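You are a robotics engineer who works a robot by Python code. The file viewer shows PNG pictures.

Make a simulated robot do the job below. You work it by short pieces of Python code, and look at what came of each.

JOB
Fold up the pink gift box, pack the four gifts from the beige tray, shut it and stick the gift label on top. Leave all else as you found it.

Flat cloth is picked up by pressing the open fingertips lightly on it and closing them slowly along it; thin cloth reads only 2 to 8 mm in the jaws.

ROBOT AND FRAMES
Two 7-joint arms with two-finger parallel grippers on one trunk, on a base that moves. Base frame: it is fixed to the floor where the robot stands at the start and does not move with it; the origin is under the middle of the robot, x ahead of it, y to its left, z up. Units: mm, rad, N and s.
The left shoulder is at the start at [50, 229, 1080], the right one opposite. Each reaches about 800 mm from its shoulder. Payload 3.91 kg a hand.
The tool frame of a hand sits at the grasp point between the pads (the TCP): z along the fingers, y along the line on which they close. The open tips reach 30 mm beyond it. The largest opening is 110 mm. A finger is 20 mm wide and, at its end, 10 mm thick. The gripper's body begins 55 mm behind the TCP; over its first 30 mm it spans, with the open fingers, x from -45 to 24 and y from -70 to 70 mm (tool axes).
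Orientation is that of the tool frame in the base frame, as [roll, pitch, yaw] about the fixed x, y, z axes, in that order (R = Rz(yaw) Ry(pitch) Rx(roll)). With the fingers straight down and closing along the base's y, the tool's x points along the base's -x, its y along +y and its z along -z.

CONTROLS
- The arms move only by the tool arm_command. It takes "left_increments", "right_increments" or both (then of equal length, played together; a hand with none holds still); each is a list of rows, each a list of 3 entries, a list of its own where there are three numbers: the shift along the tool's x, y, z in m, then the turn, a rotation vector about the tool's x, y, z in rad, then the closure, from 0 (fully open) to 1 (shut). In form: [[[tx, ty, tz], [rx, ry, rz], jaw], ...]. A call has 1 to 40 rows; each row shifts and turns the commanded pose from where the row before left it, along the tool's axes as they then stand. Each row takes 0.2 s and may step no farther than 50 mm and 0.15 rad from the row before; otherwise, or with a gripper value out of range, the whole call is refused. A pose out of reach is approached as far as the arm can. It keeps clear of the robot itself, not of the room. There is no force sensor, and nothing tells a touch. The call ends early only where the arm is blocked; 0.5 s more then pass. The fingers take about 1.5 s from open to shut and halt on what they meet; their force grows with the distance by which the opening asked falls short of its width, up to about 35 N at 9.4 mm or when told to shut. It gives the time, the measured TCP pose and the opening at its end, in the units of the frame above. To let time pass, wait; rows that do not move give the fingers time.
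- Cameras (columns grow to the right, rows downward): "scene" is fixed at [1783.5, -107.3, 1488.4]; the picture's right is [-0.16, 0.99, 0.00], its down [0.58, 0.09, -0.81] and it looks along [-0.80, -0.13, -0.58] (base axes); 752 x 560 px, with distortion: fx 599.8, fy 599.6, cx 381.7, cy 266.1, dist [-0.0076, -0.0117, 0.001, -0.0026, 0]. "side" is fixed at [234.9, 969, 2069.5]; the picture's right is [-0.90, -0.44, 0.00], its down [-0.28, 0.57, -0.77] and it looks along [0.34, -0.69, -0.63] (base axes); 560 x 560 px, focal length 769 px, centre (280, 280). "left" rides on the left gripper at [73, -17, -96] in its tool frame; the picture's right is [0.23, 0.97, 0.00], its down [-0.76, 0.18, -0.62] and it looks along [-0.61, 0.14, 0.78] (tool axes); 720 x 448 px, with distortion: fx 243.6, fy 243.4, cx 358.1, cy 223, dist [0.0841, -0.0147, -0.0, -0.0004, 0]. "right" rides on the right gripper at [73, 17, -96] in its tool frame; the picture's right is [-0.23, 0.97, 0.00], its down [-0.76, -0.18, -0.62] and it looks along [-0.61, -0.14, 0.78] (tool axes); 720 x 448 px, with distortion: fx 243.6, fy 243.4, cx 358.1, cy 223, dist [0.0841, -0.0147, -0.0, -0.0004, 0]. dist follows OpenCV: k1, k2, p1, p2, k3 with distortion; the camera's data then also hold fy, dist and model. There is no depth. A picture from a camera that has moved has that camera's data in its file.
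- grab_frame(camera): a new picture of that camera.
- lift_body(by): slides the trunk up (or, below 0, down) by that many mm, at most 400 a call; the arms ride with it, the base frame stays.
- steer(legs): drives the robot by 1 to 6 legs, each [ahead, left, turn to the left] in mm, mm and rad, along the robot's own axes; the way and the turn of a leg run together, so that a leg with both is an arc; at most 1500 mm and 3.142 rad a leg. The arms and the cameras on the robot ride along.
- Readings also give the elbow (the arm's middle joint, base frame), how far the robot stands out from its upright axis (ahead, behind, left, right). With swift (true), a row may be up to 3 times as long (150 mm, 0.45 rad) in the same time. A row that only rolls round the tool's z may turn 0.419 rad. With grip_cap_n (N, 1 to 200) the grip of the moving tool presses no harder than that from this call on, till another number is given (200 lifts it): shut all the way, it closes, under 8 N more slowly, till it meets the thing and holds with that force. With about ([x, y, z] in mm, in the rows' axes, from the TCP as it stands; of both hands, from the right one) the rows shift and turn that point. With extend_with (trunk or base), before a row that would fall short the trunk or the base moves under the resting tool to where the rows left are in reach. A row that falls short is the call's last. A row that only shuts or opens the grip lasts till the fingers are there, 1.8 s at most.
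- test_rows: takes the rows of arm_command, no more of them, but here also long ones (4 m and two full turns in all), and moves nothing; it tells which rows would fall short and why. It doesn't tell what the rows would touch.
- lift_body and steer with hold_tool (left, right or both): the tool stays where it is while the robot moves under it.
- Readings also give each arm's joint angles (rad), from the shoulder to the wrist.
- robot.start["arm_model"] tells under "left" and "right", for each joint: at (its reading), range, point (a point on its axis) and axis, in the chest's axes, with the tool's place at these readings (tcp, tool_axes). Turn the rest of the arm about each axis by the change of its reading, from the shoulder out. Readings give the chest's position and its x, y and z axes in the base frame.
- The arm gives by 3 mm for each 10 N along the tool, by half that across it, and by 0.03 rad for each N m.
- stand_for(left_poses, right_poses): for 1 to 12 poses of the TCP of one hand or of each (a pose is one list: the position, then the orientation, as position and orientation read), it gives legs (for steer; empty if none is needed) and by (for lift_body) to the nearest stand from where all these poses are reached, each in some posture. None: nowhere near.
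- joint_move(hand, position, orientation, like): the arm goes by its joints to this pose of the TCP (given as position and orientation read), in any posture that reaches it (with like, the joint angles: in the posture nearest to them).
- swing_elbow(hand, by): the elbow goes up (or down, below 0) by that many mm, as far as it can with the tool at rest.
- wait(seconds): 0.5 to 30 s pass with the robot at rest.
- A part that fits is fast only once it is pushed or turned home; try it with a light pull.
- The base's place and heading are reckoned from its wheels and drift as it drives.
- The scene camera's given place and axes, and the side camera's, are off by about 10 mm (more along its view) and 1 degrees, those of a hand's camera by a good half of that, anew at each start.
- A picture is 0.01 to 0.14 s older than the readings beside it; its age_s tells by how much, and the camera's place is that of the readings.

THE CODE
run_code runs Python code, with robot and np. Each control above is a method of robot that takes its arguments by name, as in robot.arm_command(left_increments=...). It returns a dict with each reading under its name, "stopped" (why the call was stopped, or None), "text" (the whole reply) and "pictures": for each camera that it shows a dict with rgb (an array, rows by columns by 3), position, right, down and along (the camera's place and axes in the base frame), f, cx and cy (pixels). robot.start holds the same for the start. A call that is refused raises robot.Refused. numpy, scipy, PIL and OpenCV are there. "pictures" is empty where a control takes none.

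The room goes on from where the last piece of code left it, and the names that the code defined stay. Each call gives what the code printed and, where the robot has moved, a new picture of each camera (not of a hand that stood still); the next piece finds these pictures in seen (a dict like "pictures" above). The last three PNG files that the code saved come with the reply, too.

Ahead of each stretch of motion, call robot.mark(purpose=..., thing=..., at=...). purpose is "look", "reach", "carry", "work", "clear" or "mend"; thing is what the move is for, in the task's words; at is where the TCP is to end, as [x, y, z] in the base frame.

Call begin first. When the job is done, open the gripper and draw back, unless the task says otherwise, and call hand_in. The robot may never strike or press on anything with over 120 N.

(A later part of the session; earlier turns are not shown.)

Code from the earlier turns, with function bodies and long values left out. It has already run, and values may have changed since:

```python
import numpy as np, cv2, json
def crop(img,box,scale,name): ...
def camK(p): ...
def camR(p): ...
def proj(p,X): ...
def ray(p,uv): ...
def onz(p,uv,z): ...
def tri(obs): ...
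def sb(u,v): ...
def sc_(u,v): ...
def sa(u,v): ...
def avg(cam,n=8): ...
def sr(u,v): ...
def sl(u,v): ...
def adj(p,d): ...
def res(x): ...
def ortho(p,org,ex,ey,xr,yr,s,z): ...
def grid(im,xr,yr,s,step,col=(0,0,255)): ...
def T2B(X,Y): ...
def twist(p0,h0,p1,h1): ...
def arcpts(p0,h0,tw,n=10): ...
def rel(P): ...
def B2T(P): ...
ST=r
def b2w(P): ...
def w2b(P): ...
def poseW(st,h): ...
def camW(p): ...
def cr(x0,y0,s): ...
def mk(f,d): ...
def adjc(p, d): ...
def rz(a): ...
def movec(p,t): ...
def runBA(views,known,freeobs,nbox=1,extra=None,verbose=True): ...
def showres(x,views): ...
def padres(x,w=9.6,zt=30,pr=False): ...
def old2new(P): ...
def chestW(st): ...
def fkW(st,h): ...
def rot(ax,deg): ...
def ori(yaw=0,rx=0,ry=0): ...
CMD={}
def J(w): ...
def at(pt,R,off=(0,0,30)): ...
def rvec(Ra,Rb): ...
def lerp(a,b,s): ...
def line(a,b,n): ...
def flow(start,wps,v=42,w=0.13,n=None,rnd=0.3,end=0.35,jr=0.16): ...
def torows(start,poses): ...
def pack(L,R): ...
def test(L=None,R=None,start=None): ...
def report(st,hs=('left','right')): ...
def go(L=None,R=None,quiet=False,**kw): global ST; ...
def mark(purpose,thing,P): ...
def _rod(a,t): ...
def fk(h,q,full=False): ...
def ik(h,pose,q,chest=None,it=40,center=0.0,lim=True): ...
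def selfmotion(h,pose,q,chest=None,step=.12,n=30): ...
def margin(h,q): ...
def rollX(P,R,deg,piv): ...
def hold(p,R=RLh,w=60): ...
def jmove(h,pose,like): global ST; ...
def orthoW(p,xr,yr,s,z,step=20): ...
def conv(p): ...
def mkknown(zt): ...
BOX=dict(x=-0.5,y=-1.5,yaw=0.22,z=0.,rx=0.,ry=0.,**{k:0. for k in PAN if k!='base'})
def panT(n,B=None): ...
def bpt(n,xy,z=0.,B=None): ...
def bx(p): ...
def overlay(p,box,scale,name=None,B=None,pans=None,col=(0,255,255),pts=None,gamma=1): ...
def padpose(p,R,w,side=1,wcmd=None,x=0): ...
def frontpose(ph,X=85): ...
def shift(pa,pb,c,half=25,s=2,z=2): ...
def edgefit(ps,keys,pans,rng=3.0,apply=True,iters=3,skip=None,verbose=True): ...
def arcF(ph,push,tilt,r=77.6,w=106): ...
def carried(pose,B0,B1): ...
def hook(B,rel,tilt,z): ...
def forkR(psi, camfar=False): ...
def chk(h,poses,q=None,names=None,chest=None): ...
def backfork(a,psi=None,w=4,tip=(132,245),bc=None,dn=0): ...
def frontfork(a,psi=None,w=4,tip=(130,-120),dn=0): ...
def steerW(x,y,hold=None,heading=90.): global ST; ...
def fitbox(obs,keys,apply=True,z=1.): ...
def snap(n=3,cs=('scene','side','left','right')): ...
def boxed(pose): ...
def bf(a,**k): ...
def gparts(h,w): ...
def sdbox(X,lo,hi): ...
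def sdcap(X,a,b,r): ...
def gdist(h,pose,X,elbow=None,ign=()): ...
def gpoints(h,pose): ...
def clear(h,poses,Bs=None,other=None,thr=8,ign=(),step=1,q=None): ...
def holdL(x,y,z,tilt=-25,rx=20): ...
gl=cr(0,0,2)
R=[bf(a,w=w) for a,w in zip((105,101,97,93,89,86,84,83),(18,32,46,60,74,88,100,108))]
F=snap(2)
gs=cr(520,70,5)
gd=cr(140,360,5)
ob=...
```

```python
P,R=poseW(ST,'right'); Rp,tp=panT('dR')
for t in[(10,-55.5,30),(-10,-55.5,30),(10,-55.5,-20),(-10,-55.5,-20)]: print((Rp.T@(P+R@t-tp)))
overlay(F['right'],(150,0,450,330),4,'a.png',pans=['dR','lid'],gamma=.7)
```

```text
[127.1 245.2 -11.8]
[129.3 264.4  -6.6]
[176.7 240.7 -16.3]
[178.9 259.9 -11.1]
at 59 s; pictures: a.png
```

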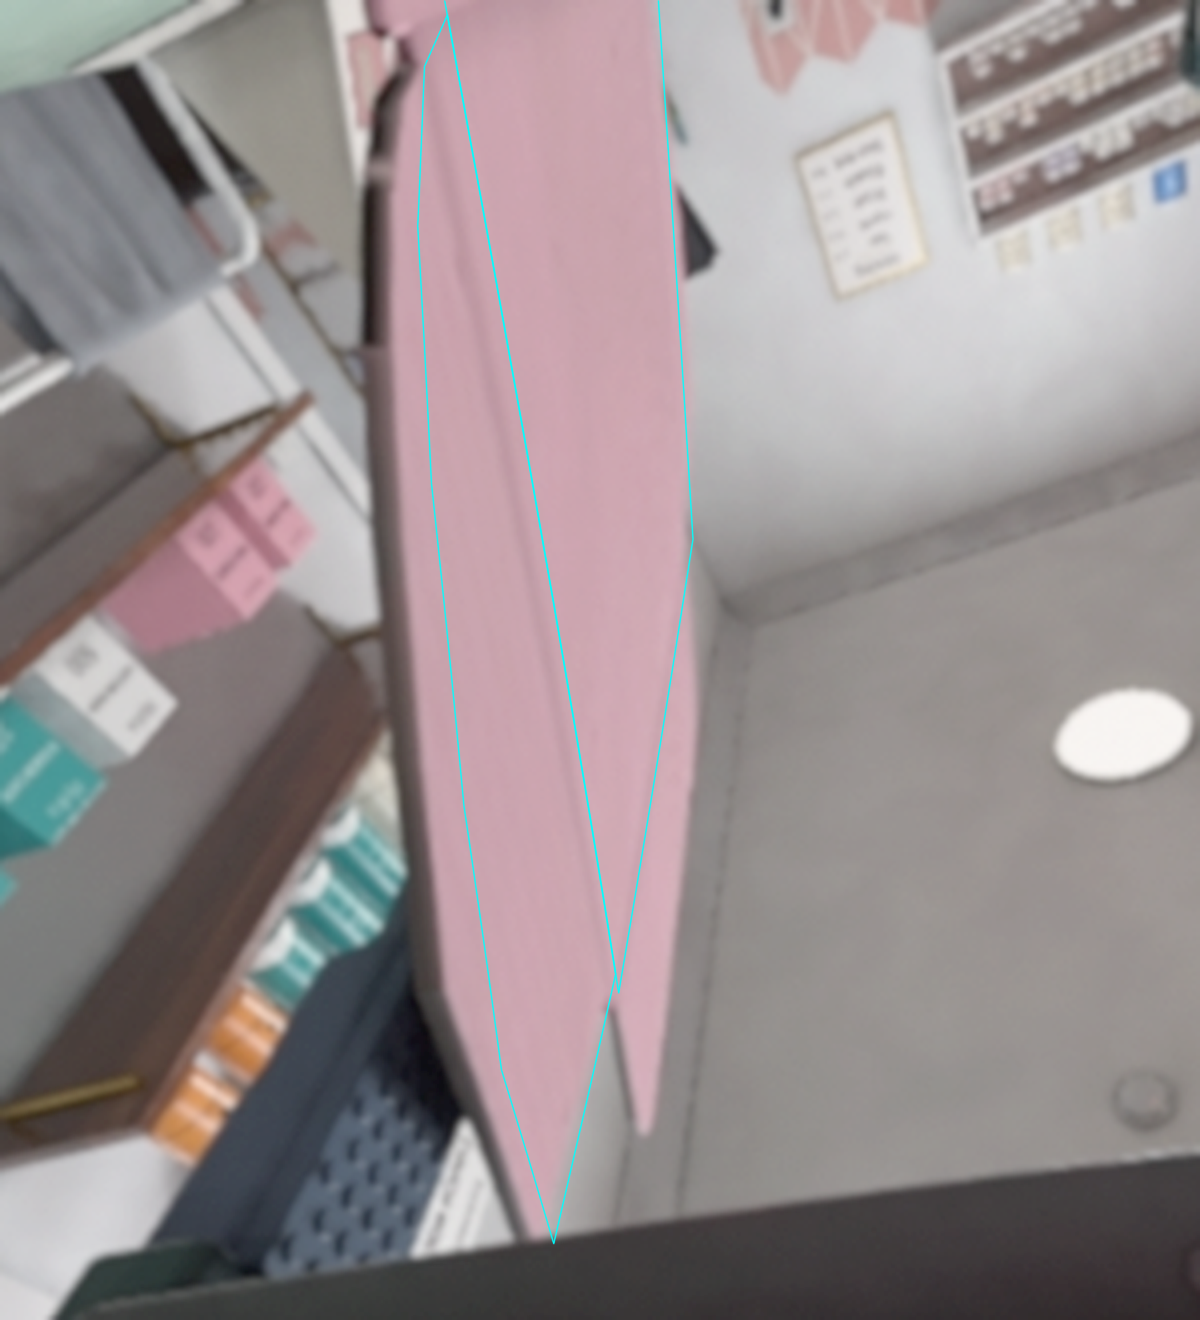

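```python
BOX.update(z=-.3,rx=0)
R=flow(CMD['right'],[bf(70,w=108,psi=9),bf(58,w=108,psi=12)])
def holdS(x,y,z,w=50,tilt=0,rx=0,yaw=0):
    Rl=ori(yaw,rx,tilt); return boxed([at((x,y,z),Rl),Rl,J(w)])
up=[CMD['left'][0]+[-15,0,25],CMD['left'][1],1.]
L=[CMD['left']]*3+flow(CMD['left'],[up,holdS(-245,45,35,w=45),holdS(-245,45,8,w=45)])
clear('right',R,[{'B':55}]*len(R),ign={'dR':('f+','f-','F+','F-')})
clear('left',L,[{'B':65}]*len(L),step=2)
clear('left',[holdS(-245,45,1,w=45)]*8,[{'B':a} for a in range(80,160,10)])
clear('right',[bf(a) for a in range(80,160,10)],[{'B':a,'lid':0,'dR':0} for a in range(80,160,10)],ign={'dR':('f+','f-','F+','F-')})
test(L,R)
```

```text
right clearance: ok | q [0.66, 0.61, -0.45, 1.3, 2.45, -1.21, -0.89] [ 723. -455.   67.]
left clearance: 0: base/f+:-3 table:-5; 2: base/f+:-3 table:-5; 10: iL/f+:7 | q [1.46, 0.95, -1.53, 1.88, -1.65, 1.54, -2.24] [-145. -434.  239.]
left clearance: 0: sL/f-:4 iL/f+:0 table:2; 1: sL/f-:4 iL/f+:0 table:2; 2: sL/f-:4 iL/f+:0 table:2; 3: sL/f-:4 iL/f+:0 table:2; 4: sL/f-:4 iL/f+:0 table:2; 5: sL/f-:4 iL/f+:0 table:2; 6: sL/f-:4 iL/f+:0 table:2; 7: sL/f-:4 iL/f+:0 table:2 | q [1.46, 0.95, -1.56, 1.88, -1.65, 1.52, -2.24] [-145. -434.  239.]
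right clearance: 7: iR/cam:-1 | q [-0.18, 0.65, 0.07, 2.1, 2.17, -1.28, -2.32] [ 743. -652.   15.]
TEST 11 rows: every row is in reach
at 59 s; pictures: scene, side
```

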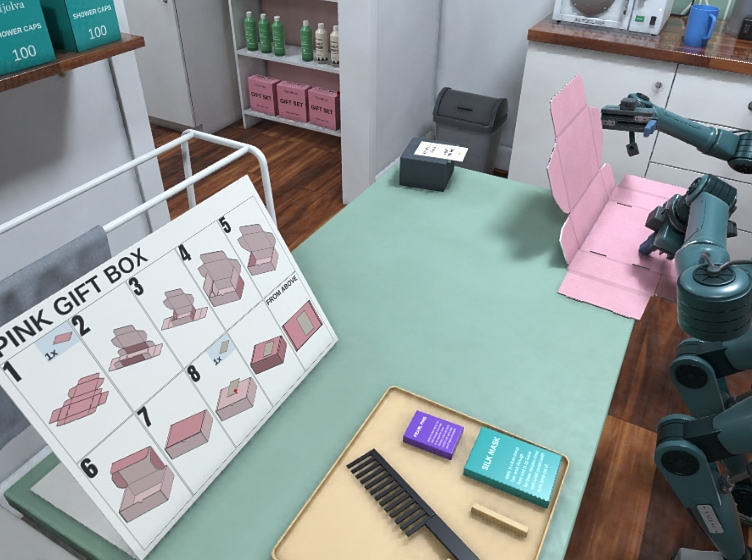

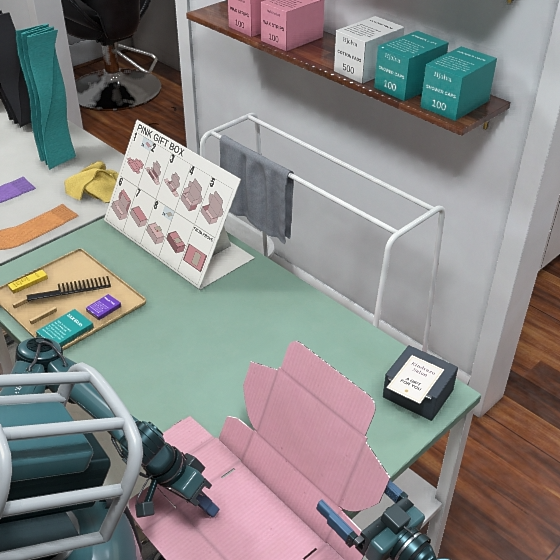

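```python
L+=line(L[-1],holdS(-245,45,-4.5,w=45),3)
mark('reach','pink gift box',L[-1][0])
go(L,R)
F=snap(2); BOX.update(B=58,lid=0,dR=0)
overlay(F['scene'],(500,70,720,330),5,'b.png'); overlay(F['side'],(140,330,420,560),5,'a.png')
```

```text
NOTE [] {"left joints allow a turn about the tool's z of": [0.698, -5.236], "right joints allow a turn about the tool's z of": [4.014, -2.269]}
left tcp [  83.5 -238.1   32.7] err [0.8 0.4 6.5] fk-err [-0.3 -0.2  5.8] rot [0.2 0.1 0. ] w 44.9 q [1.44, 0.95, -1.53, 1.88, -1.67, 1.53, -2.24] elb [-143. -432.  234.]
right tcp [ 491.8 -131.7  136. ] err [-0.8  1.3 -0.2] fk-err [-0.8 -0.7 -0.7] rot [ 0.1 -0.1 -0. ] w 108.4 q [0.66, 0.61, -0.46, 1.3, 2.45, -1.2, -0.89] elb [ 722. -451.   67.]
t 62.0 chest [ 324.1 -678.9  261.6] stopped None
at 62 s; pictures: scene, right, left, side, b.png, a.png
```

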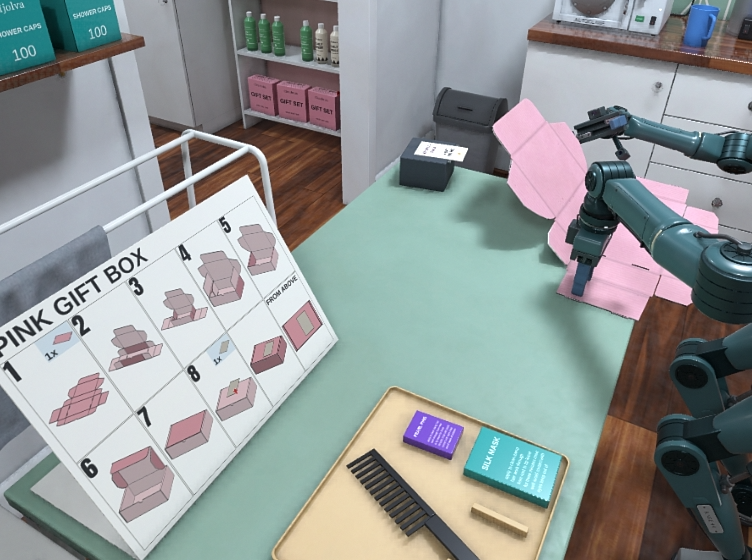

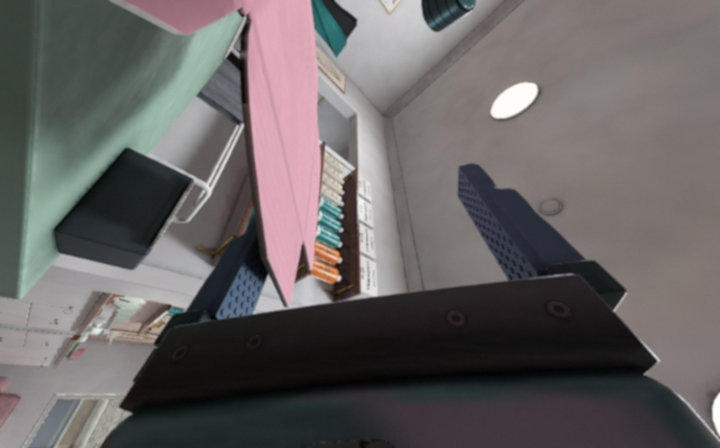

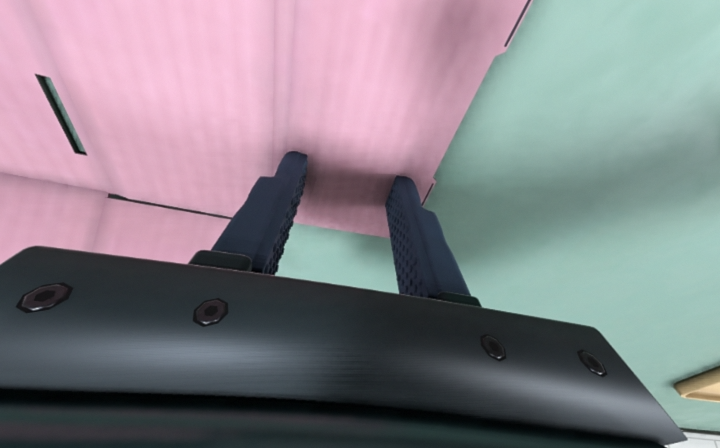

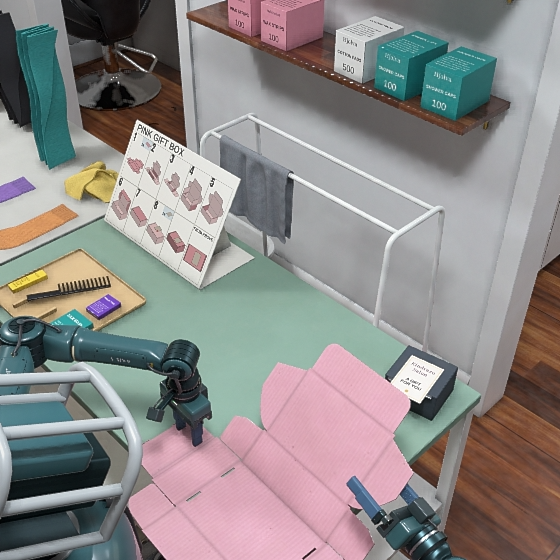

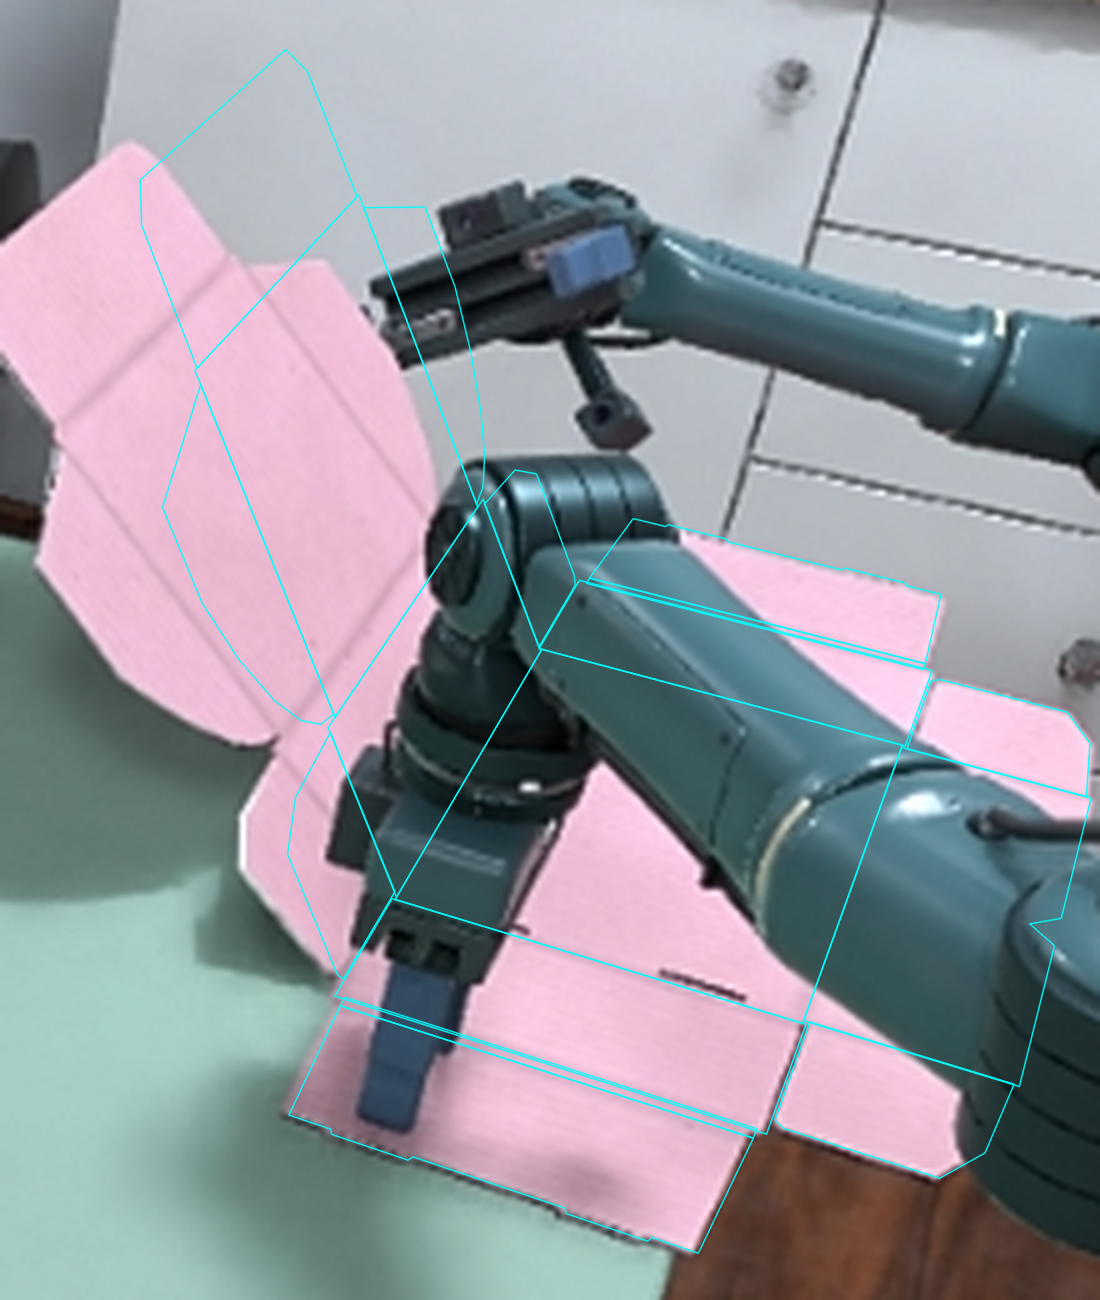

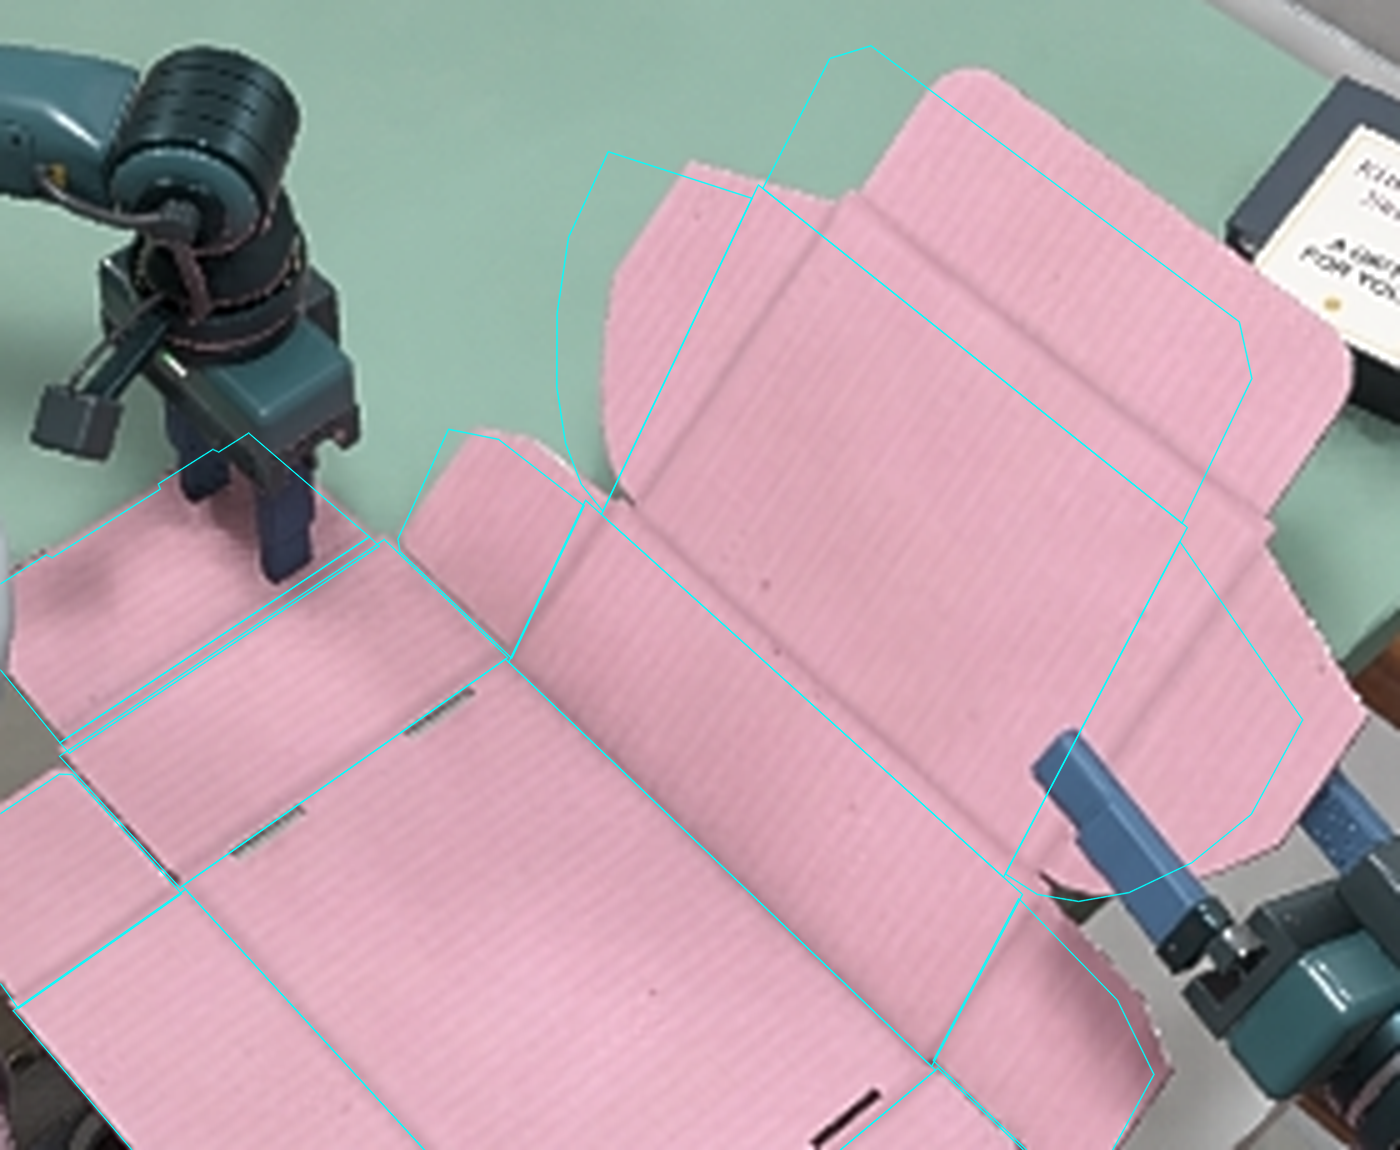

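```python
gs=cr(500,70,5); gd=cr(140,330,5)
fitbox([(F['side'],'eBL',(-194.5,138.9),gd(478,430)),(F['side'],'dL',(-180.5,279.9),gd(693,160)),(F['side'],'dR',(180.5,279.9),gd(1368,712)),(F['side'],'lid',(110.5,309),gd(1273,524)),(F['scene'],'dL',(-180.5,279.9),gs(36,565)),(F['scene'],'eBL',(-194.5,138.9),gs(241,866)),(F['scene'],'B',(-115,157),gs(277,740)),(F['scene'],'lid',(110.5,309),gs(234,257))],['B','lid','dR'],z=0)
def ps_(a): return float(np.interp(a,[40,90,120,150],[12,5,0,-12]))
seq=[(60,96),(64,81),(69,66),(74,51),(80,36),(86,21),(93,8),(101,4),(109,4),(117,4),(125,4),(132,4),(139,4),(144,4),(147,4),(148,4)]
R=[bf(a,w=w,psi=ps_(a)) for a,w in seq]
clear('right',R[7:],[{'B':a,'lid':0,'dR':0} for a,w in seq[7:]],ign={'dR':('f+','f-','F+','F-')})
t=test(None,R)
if 'every row' in t['text']:
    mark('work','back wall of the pink gift box',R[-1][0])
    go(None,R+[R[-1]]*5)
    F=snap(2); BOX.update(B=148,lid=0,dR=0)
    overlay(F['scene'],(540,120,752,340),5,'b.png'); overlay(F['side'],(100,380,380,560),5,'a.png')
```

```text
{'B': 39.7, 'lid': 3.2, 'dR': 4.2} res [-0.3, 0.2, -0.7, 0.9, -0.1, 0.4, -0.7, 1.2, 0.4, 0.1, 0.7, 0.8, 0.2, 0.8, -0.3, 0.7]
right clearance: ok | q [-0.3, 0.73, 0.14, 2.26, 2.06, -1.07, -2.19] [ 763. -677.   38.]
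TEST 16 rows: every row is in reach
NOTE [] {"right joints allow a turn about the tool's z of": [5.76, -0.873]}
right tcp [ 486.  -362.8   91.2] err [ 0.7  0.4 -0.6] fk-err [ 0.3 -1.3  0.5] rot [ 0.3  0.5 -0.3] w 5.2 q [-0.31, 0.71, 0.16, 2.26, 2.05, -1.08, -2.19] elb [ 757. -677.   31.]
t 66.3 chest [ 324.7 -678.7  260.6] stopped None
at 66 s; pictures: scene, right, side, b.png, a.png
```

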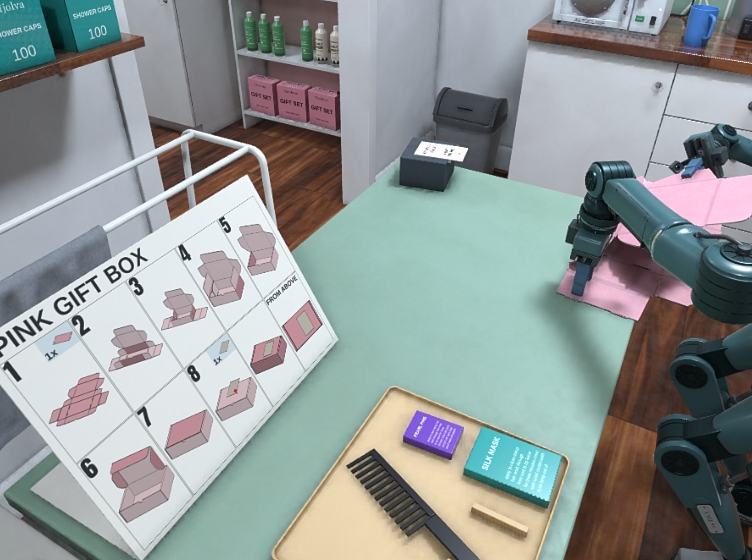

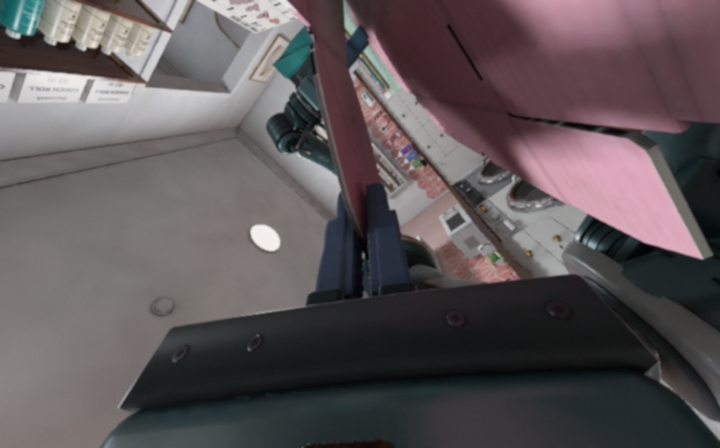

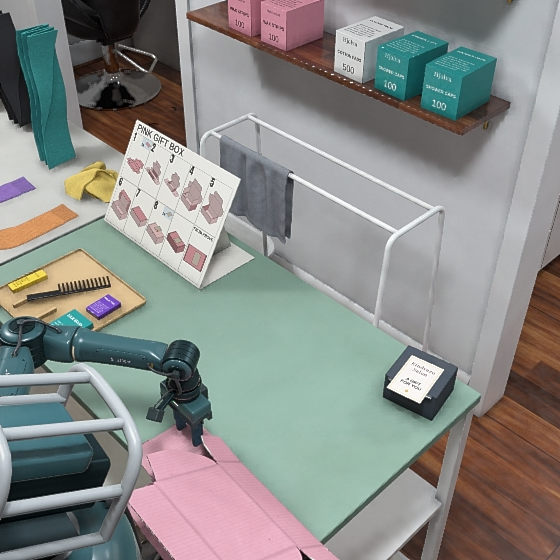

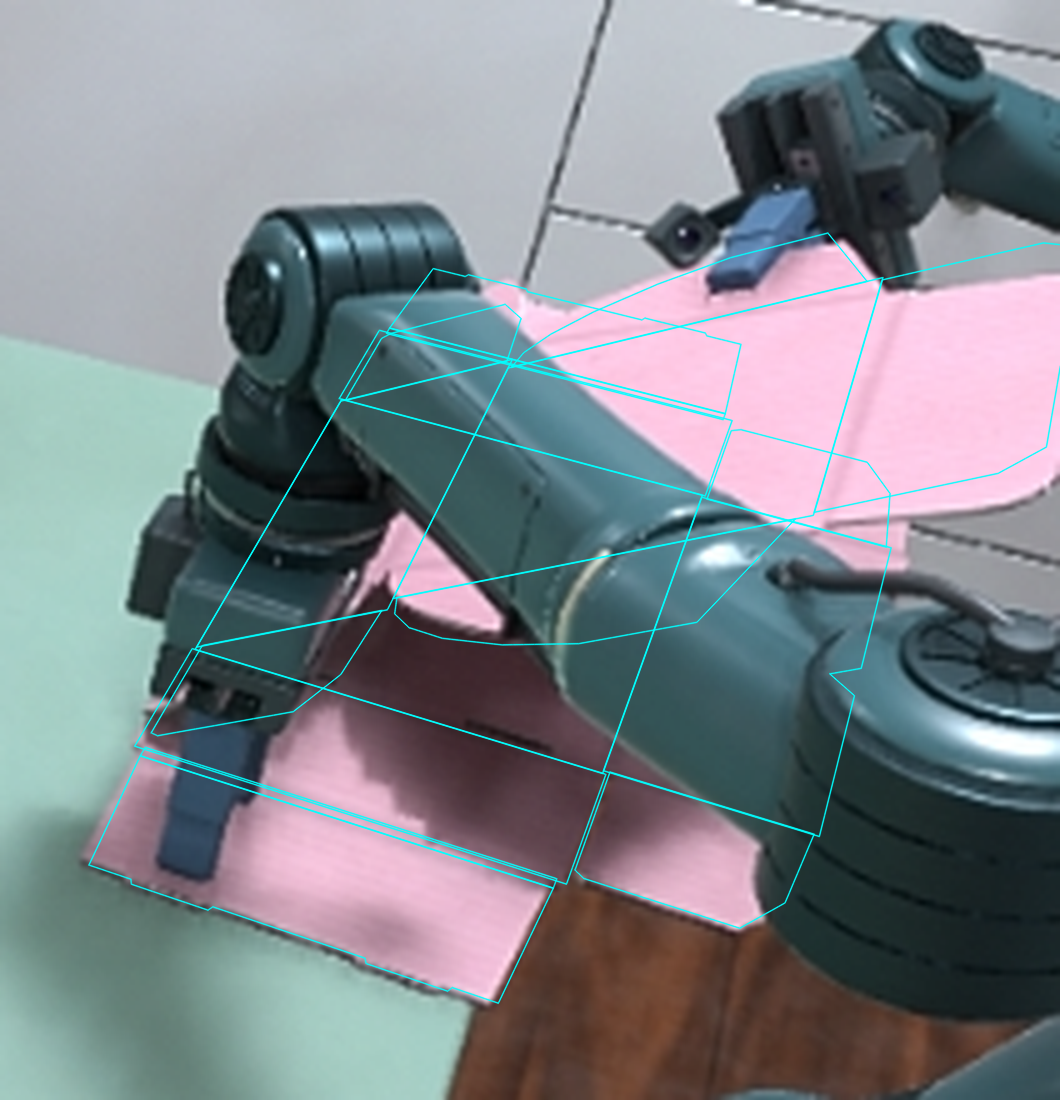

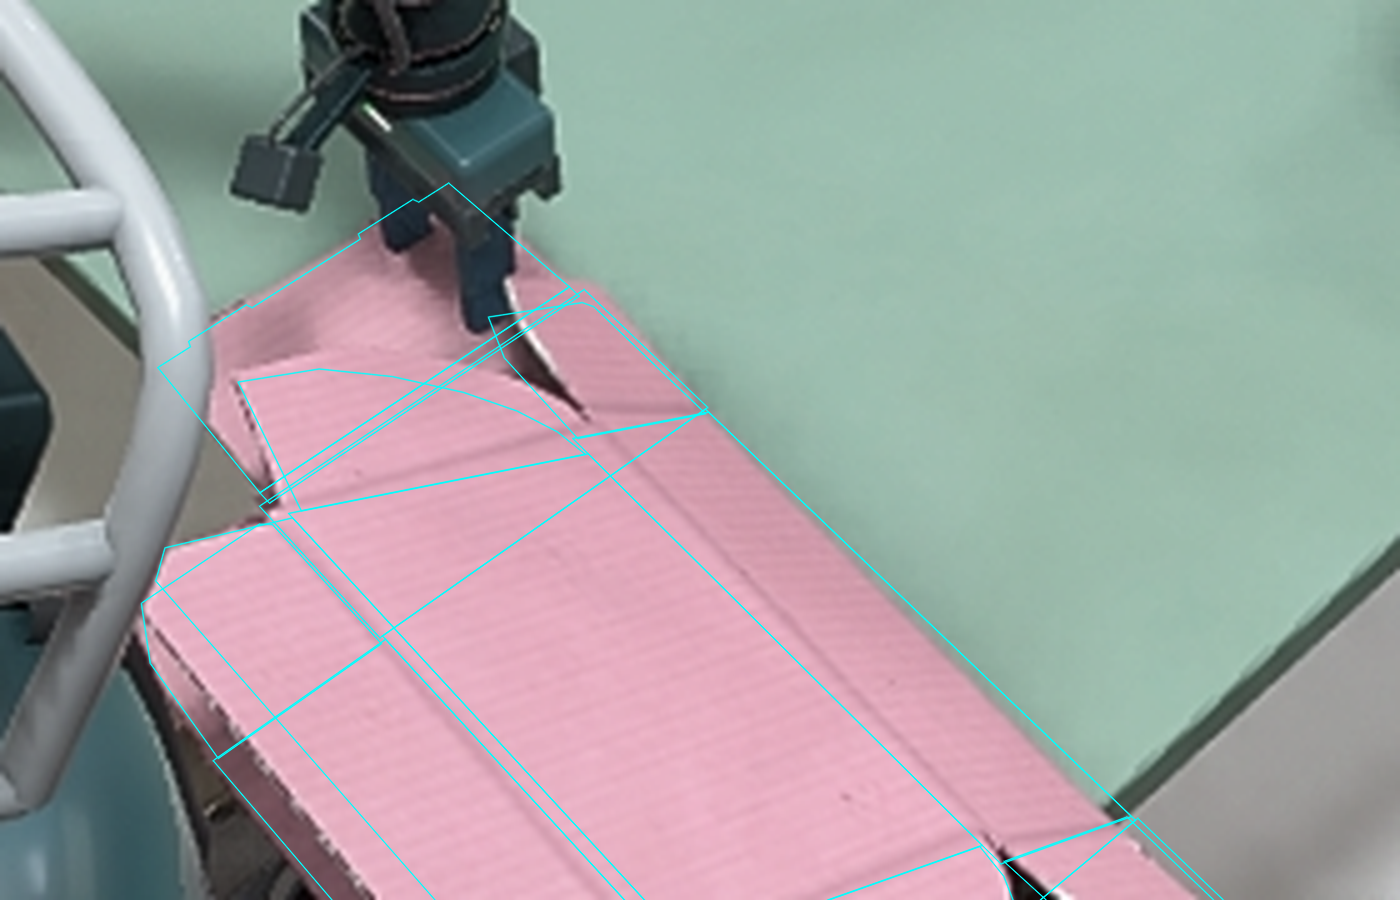

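```python
gs=cr(540,120,5); gd=cr(100,380,5)
fitbox([(F['side'],'eBL',(-194.5,138.9),gd(507,283)),(F['side'],'dL',(-180.5,279.9),gd(238,375)),(F['side'],'B',(-113,157),gd(590,422)),(F['side'],'B',(113,157),gd(985,835)),(F['scene'],'dR',(180.5,279.9),gs(843,240)),(F['scene'],'B',(-113,157),gs(388,582)),(F['scene'],'lid',(110.5,309),gs(895,290)),(F['side'],'base',(122,79),gd(1113,828))],['B','lid','yaw','y'],z=0)
seq=[(144,14),(137,28),(129,43),(121,58),(113,73),(105,88),(97,100),(90,108),(86,108)]
R=[bf(a,w=w,psi=ps_(a)) for a,w in seq]
mark('work','back wall of the pink gift box',R[-1][0])
go(None,R)
F=snap(2); BOX.update(B=70,lid=4,dR=0)
overlay(F['scene'],(500,70,720,330),5,'b.png'); overlay(F['side'],(140,330,420,560),5,'a.png')
```

```text
{'B': 139.3, 'lid': 14.0, 'yaw': -3.2, 'y': -295.5} res [-1.3, 3.1, 0.1, 0.2, 1.0, 1.0, 0.7, 0.1, 0.2, -0.2, -1.0, -1.3, 0.4, -0.1, 2.4, 1.5]
NOTE [] {"right joints allow a turn about the tool's z of": [4.538, -2.094]}
right tcp [ 492.8 -215.5  163.3] err [ 0.  -1.2 -0.1] fk-err [ 0.8 -1.1  0.4] rot [-0.   0.2 -0.1] w 107.7 q [0.47, 0.74, -0.31, 1.68, 2.4, -1.18, -1.19] elb [ 758. -504.   62.]
t 68.5 chest [ 324.8 -678.5  260.6] stopped None
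at 69 s; pictures: scene, right, side, b.png, a.png
```

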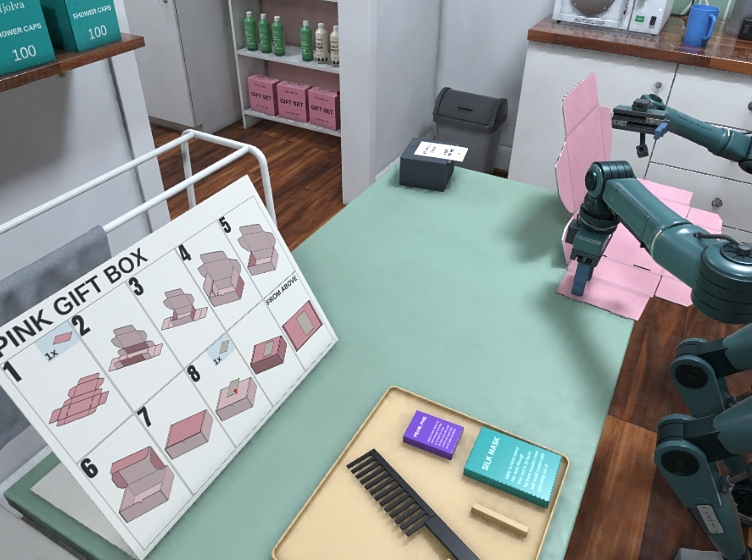

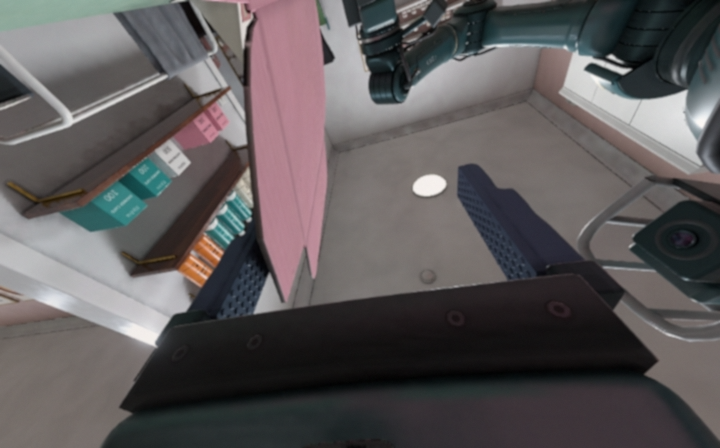

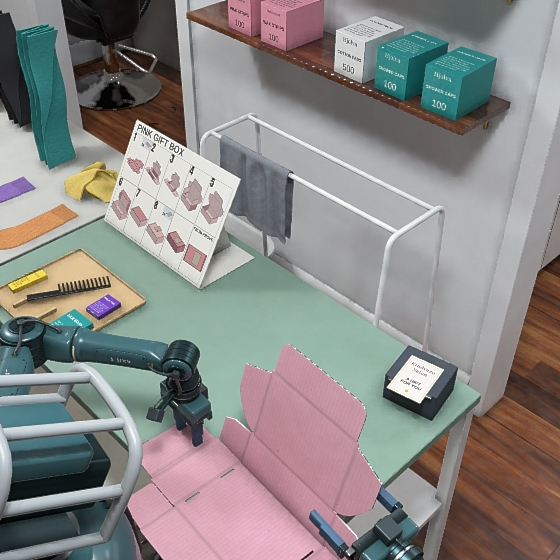

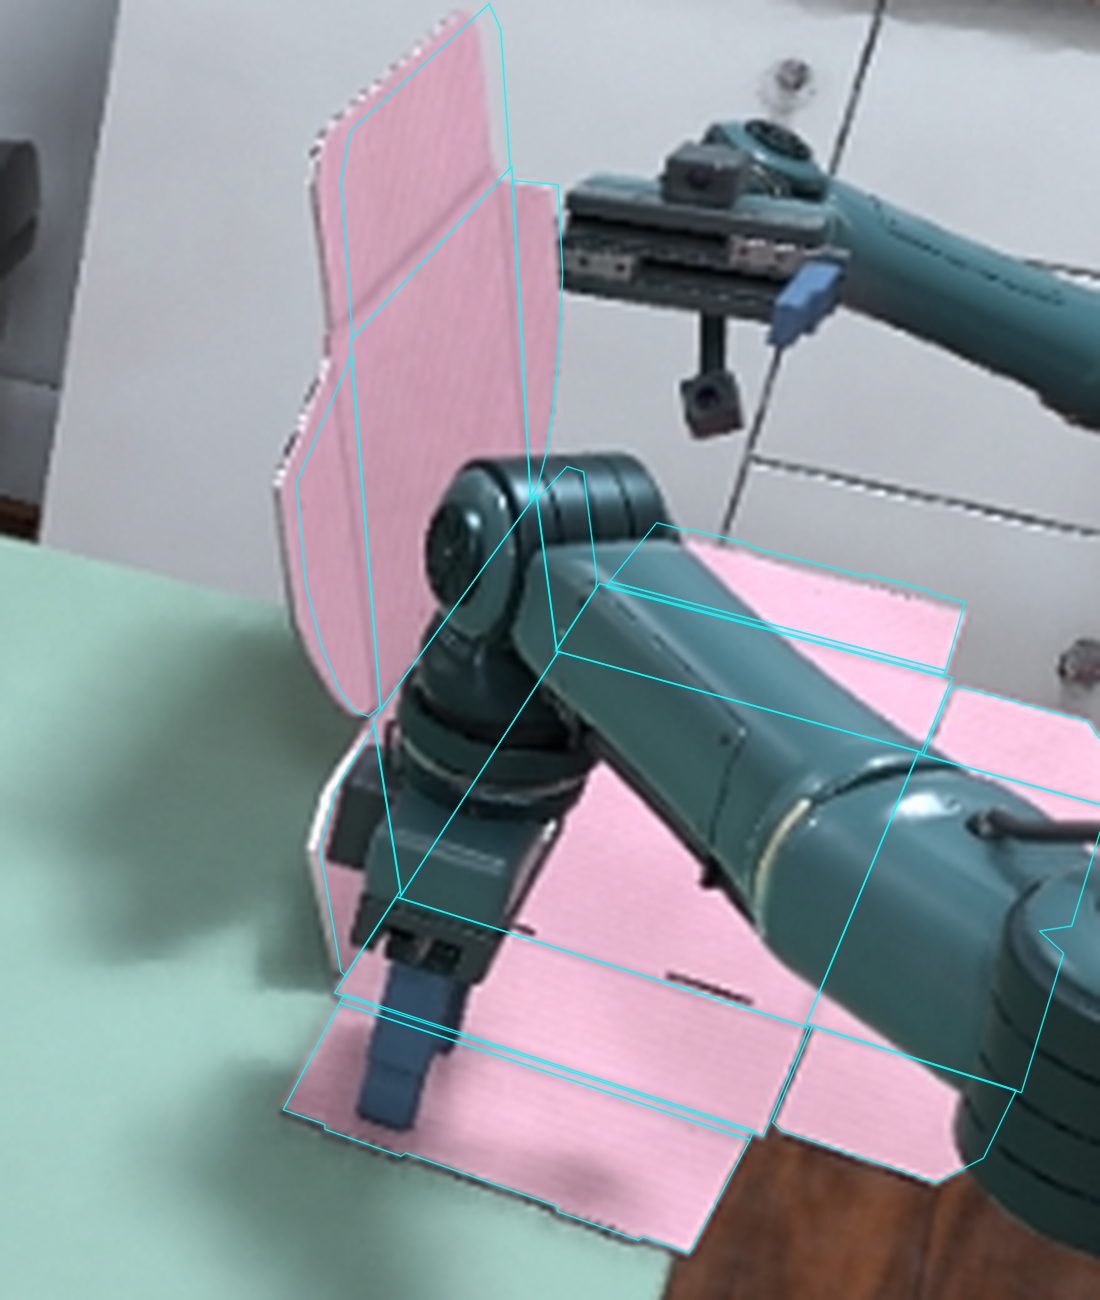

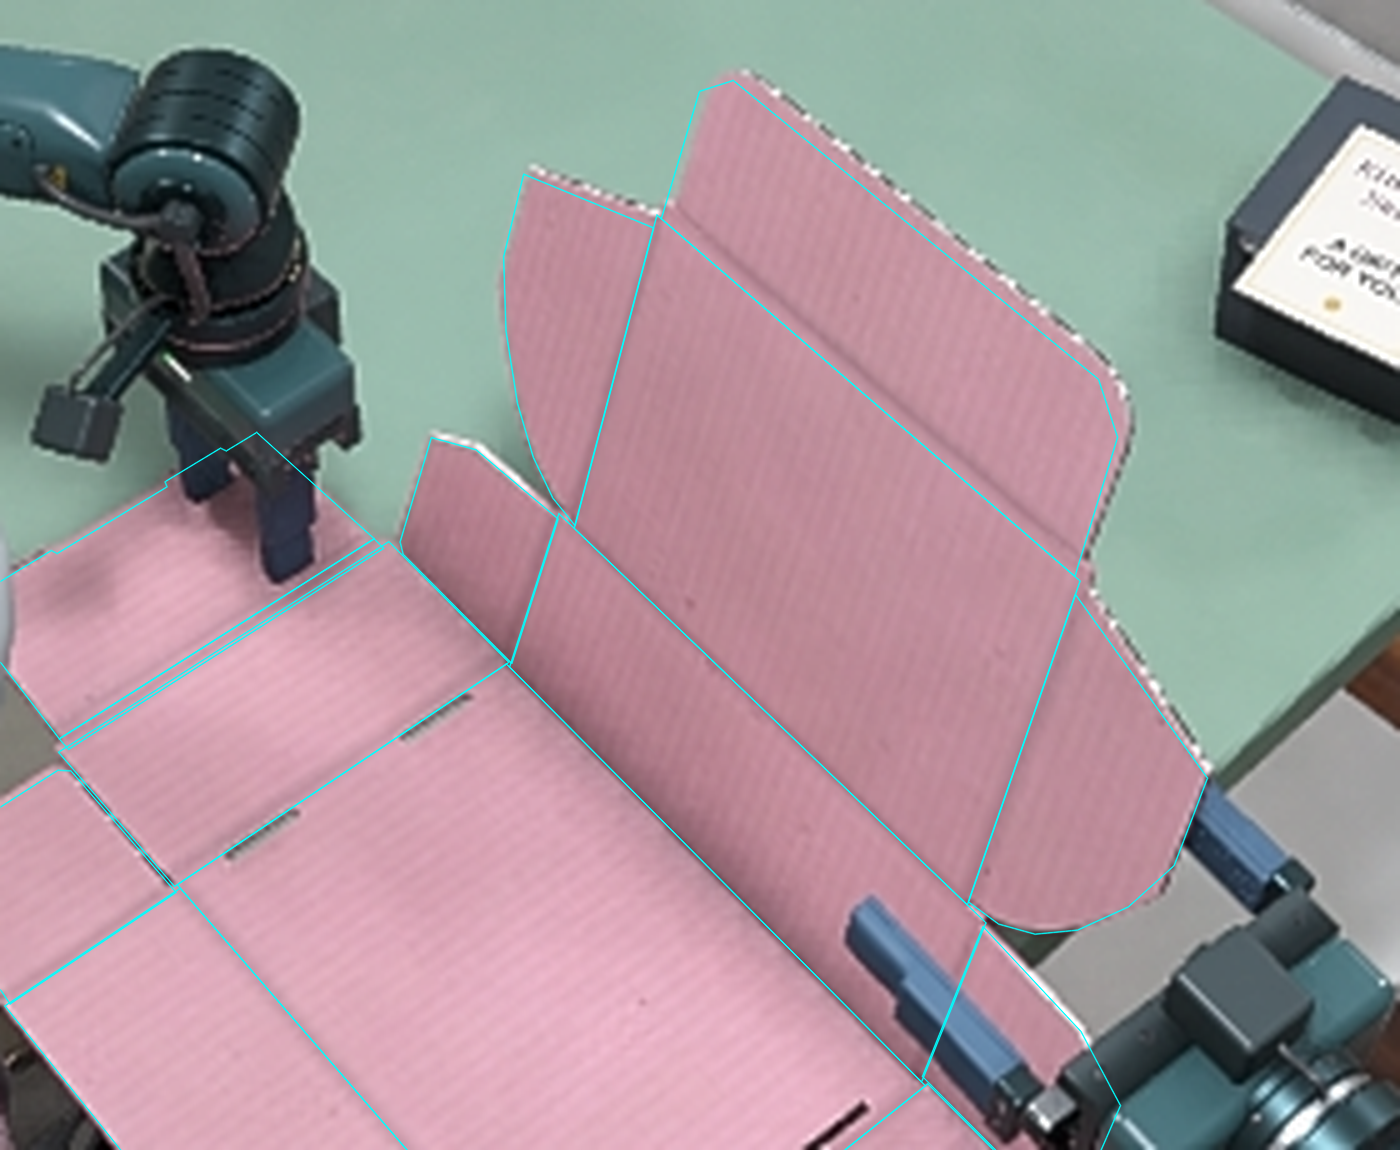

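```python
R=[bf(a,w=108,psi=p) for a,p in ((80,6),(72,8),(64,10),(56,12),(48,14),(41,16),(36,17))]
clear('right',R,[{'B':max(a-19,15)} for a in (80,72,64,56,48,41,36)],ign={'dR':('f+','f-','F+','F-')})
mark('clear','back wall of the pink gift box',R[-1][0])
go(None,R)
F=snap(2); BOX.update(B=25,lid=2,dR=2)
overlay(F['scene'],(440,100,720,330),4.5,'b.png'); overlay(F['side'],(140,330,440,560),5,'a.png')
```

```text
right clearance: ok | q [0.66, 0.59, -0.52, 1.18, 2.5, -1.1, -0.65] [ 716. -452.   63.]
NOTE [] {"right joints allow a turn about the tool's z of": [3.84, -2.443]}
right tcp [499.5 -98.8  92.9] err [ 1.3 -0.2 -0.2] fk-err [ 1.4 -0.8  0.7] rot [ 0.   0.1 -0.1] w 107.7 q [0.65, 0.57, -0.48, 1.18, 2.46, -1.11, -0.63] elb [ 710. -454.   59.]
t 70.4 chest [ 324.8 -678.6  260.3] stopped None
at 70 s; pictures: scene, right, side, b.png, a.png
```

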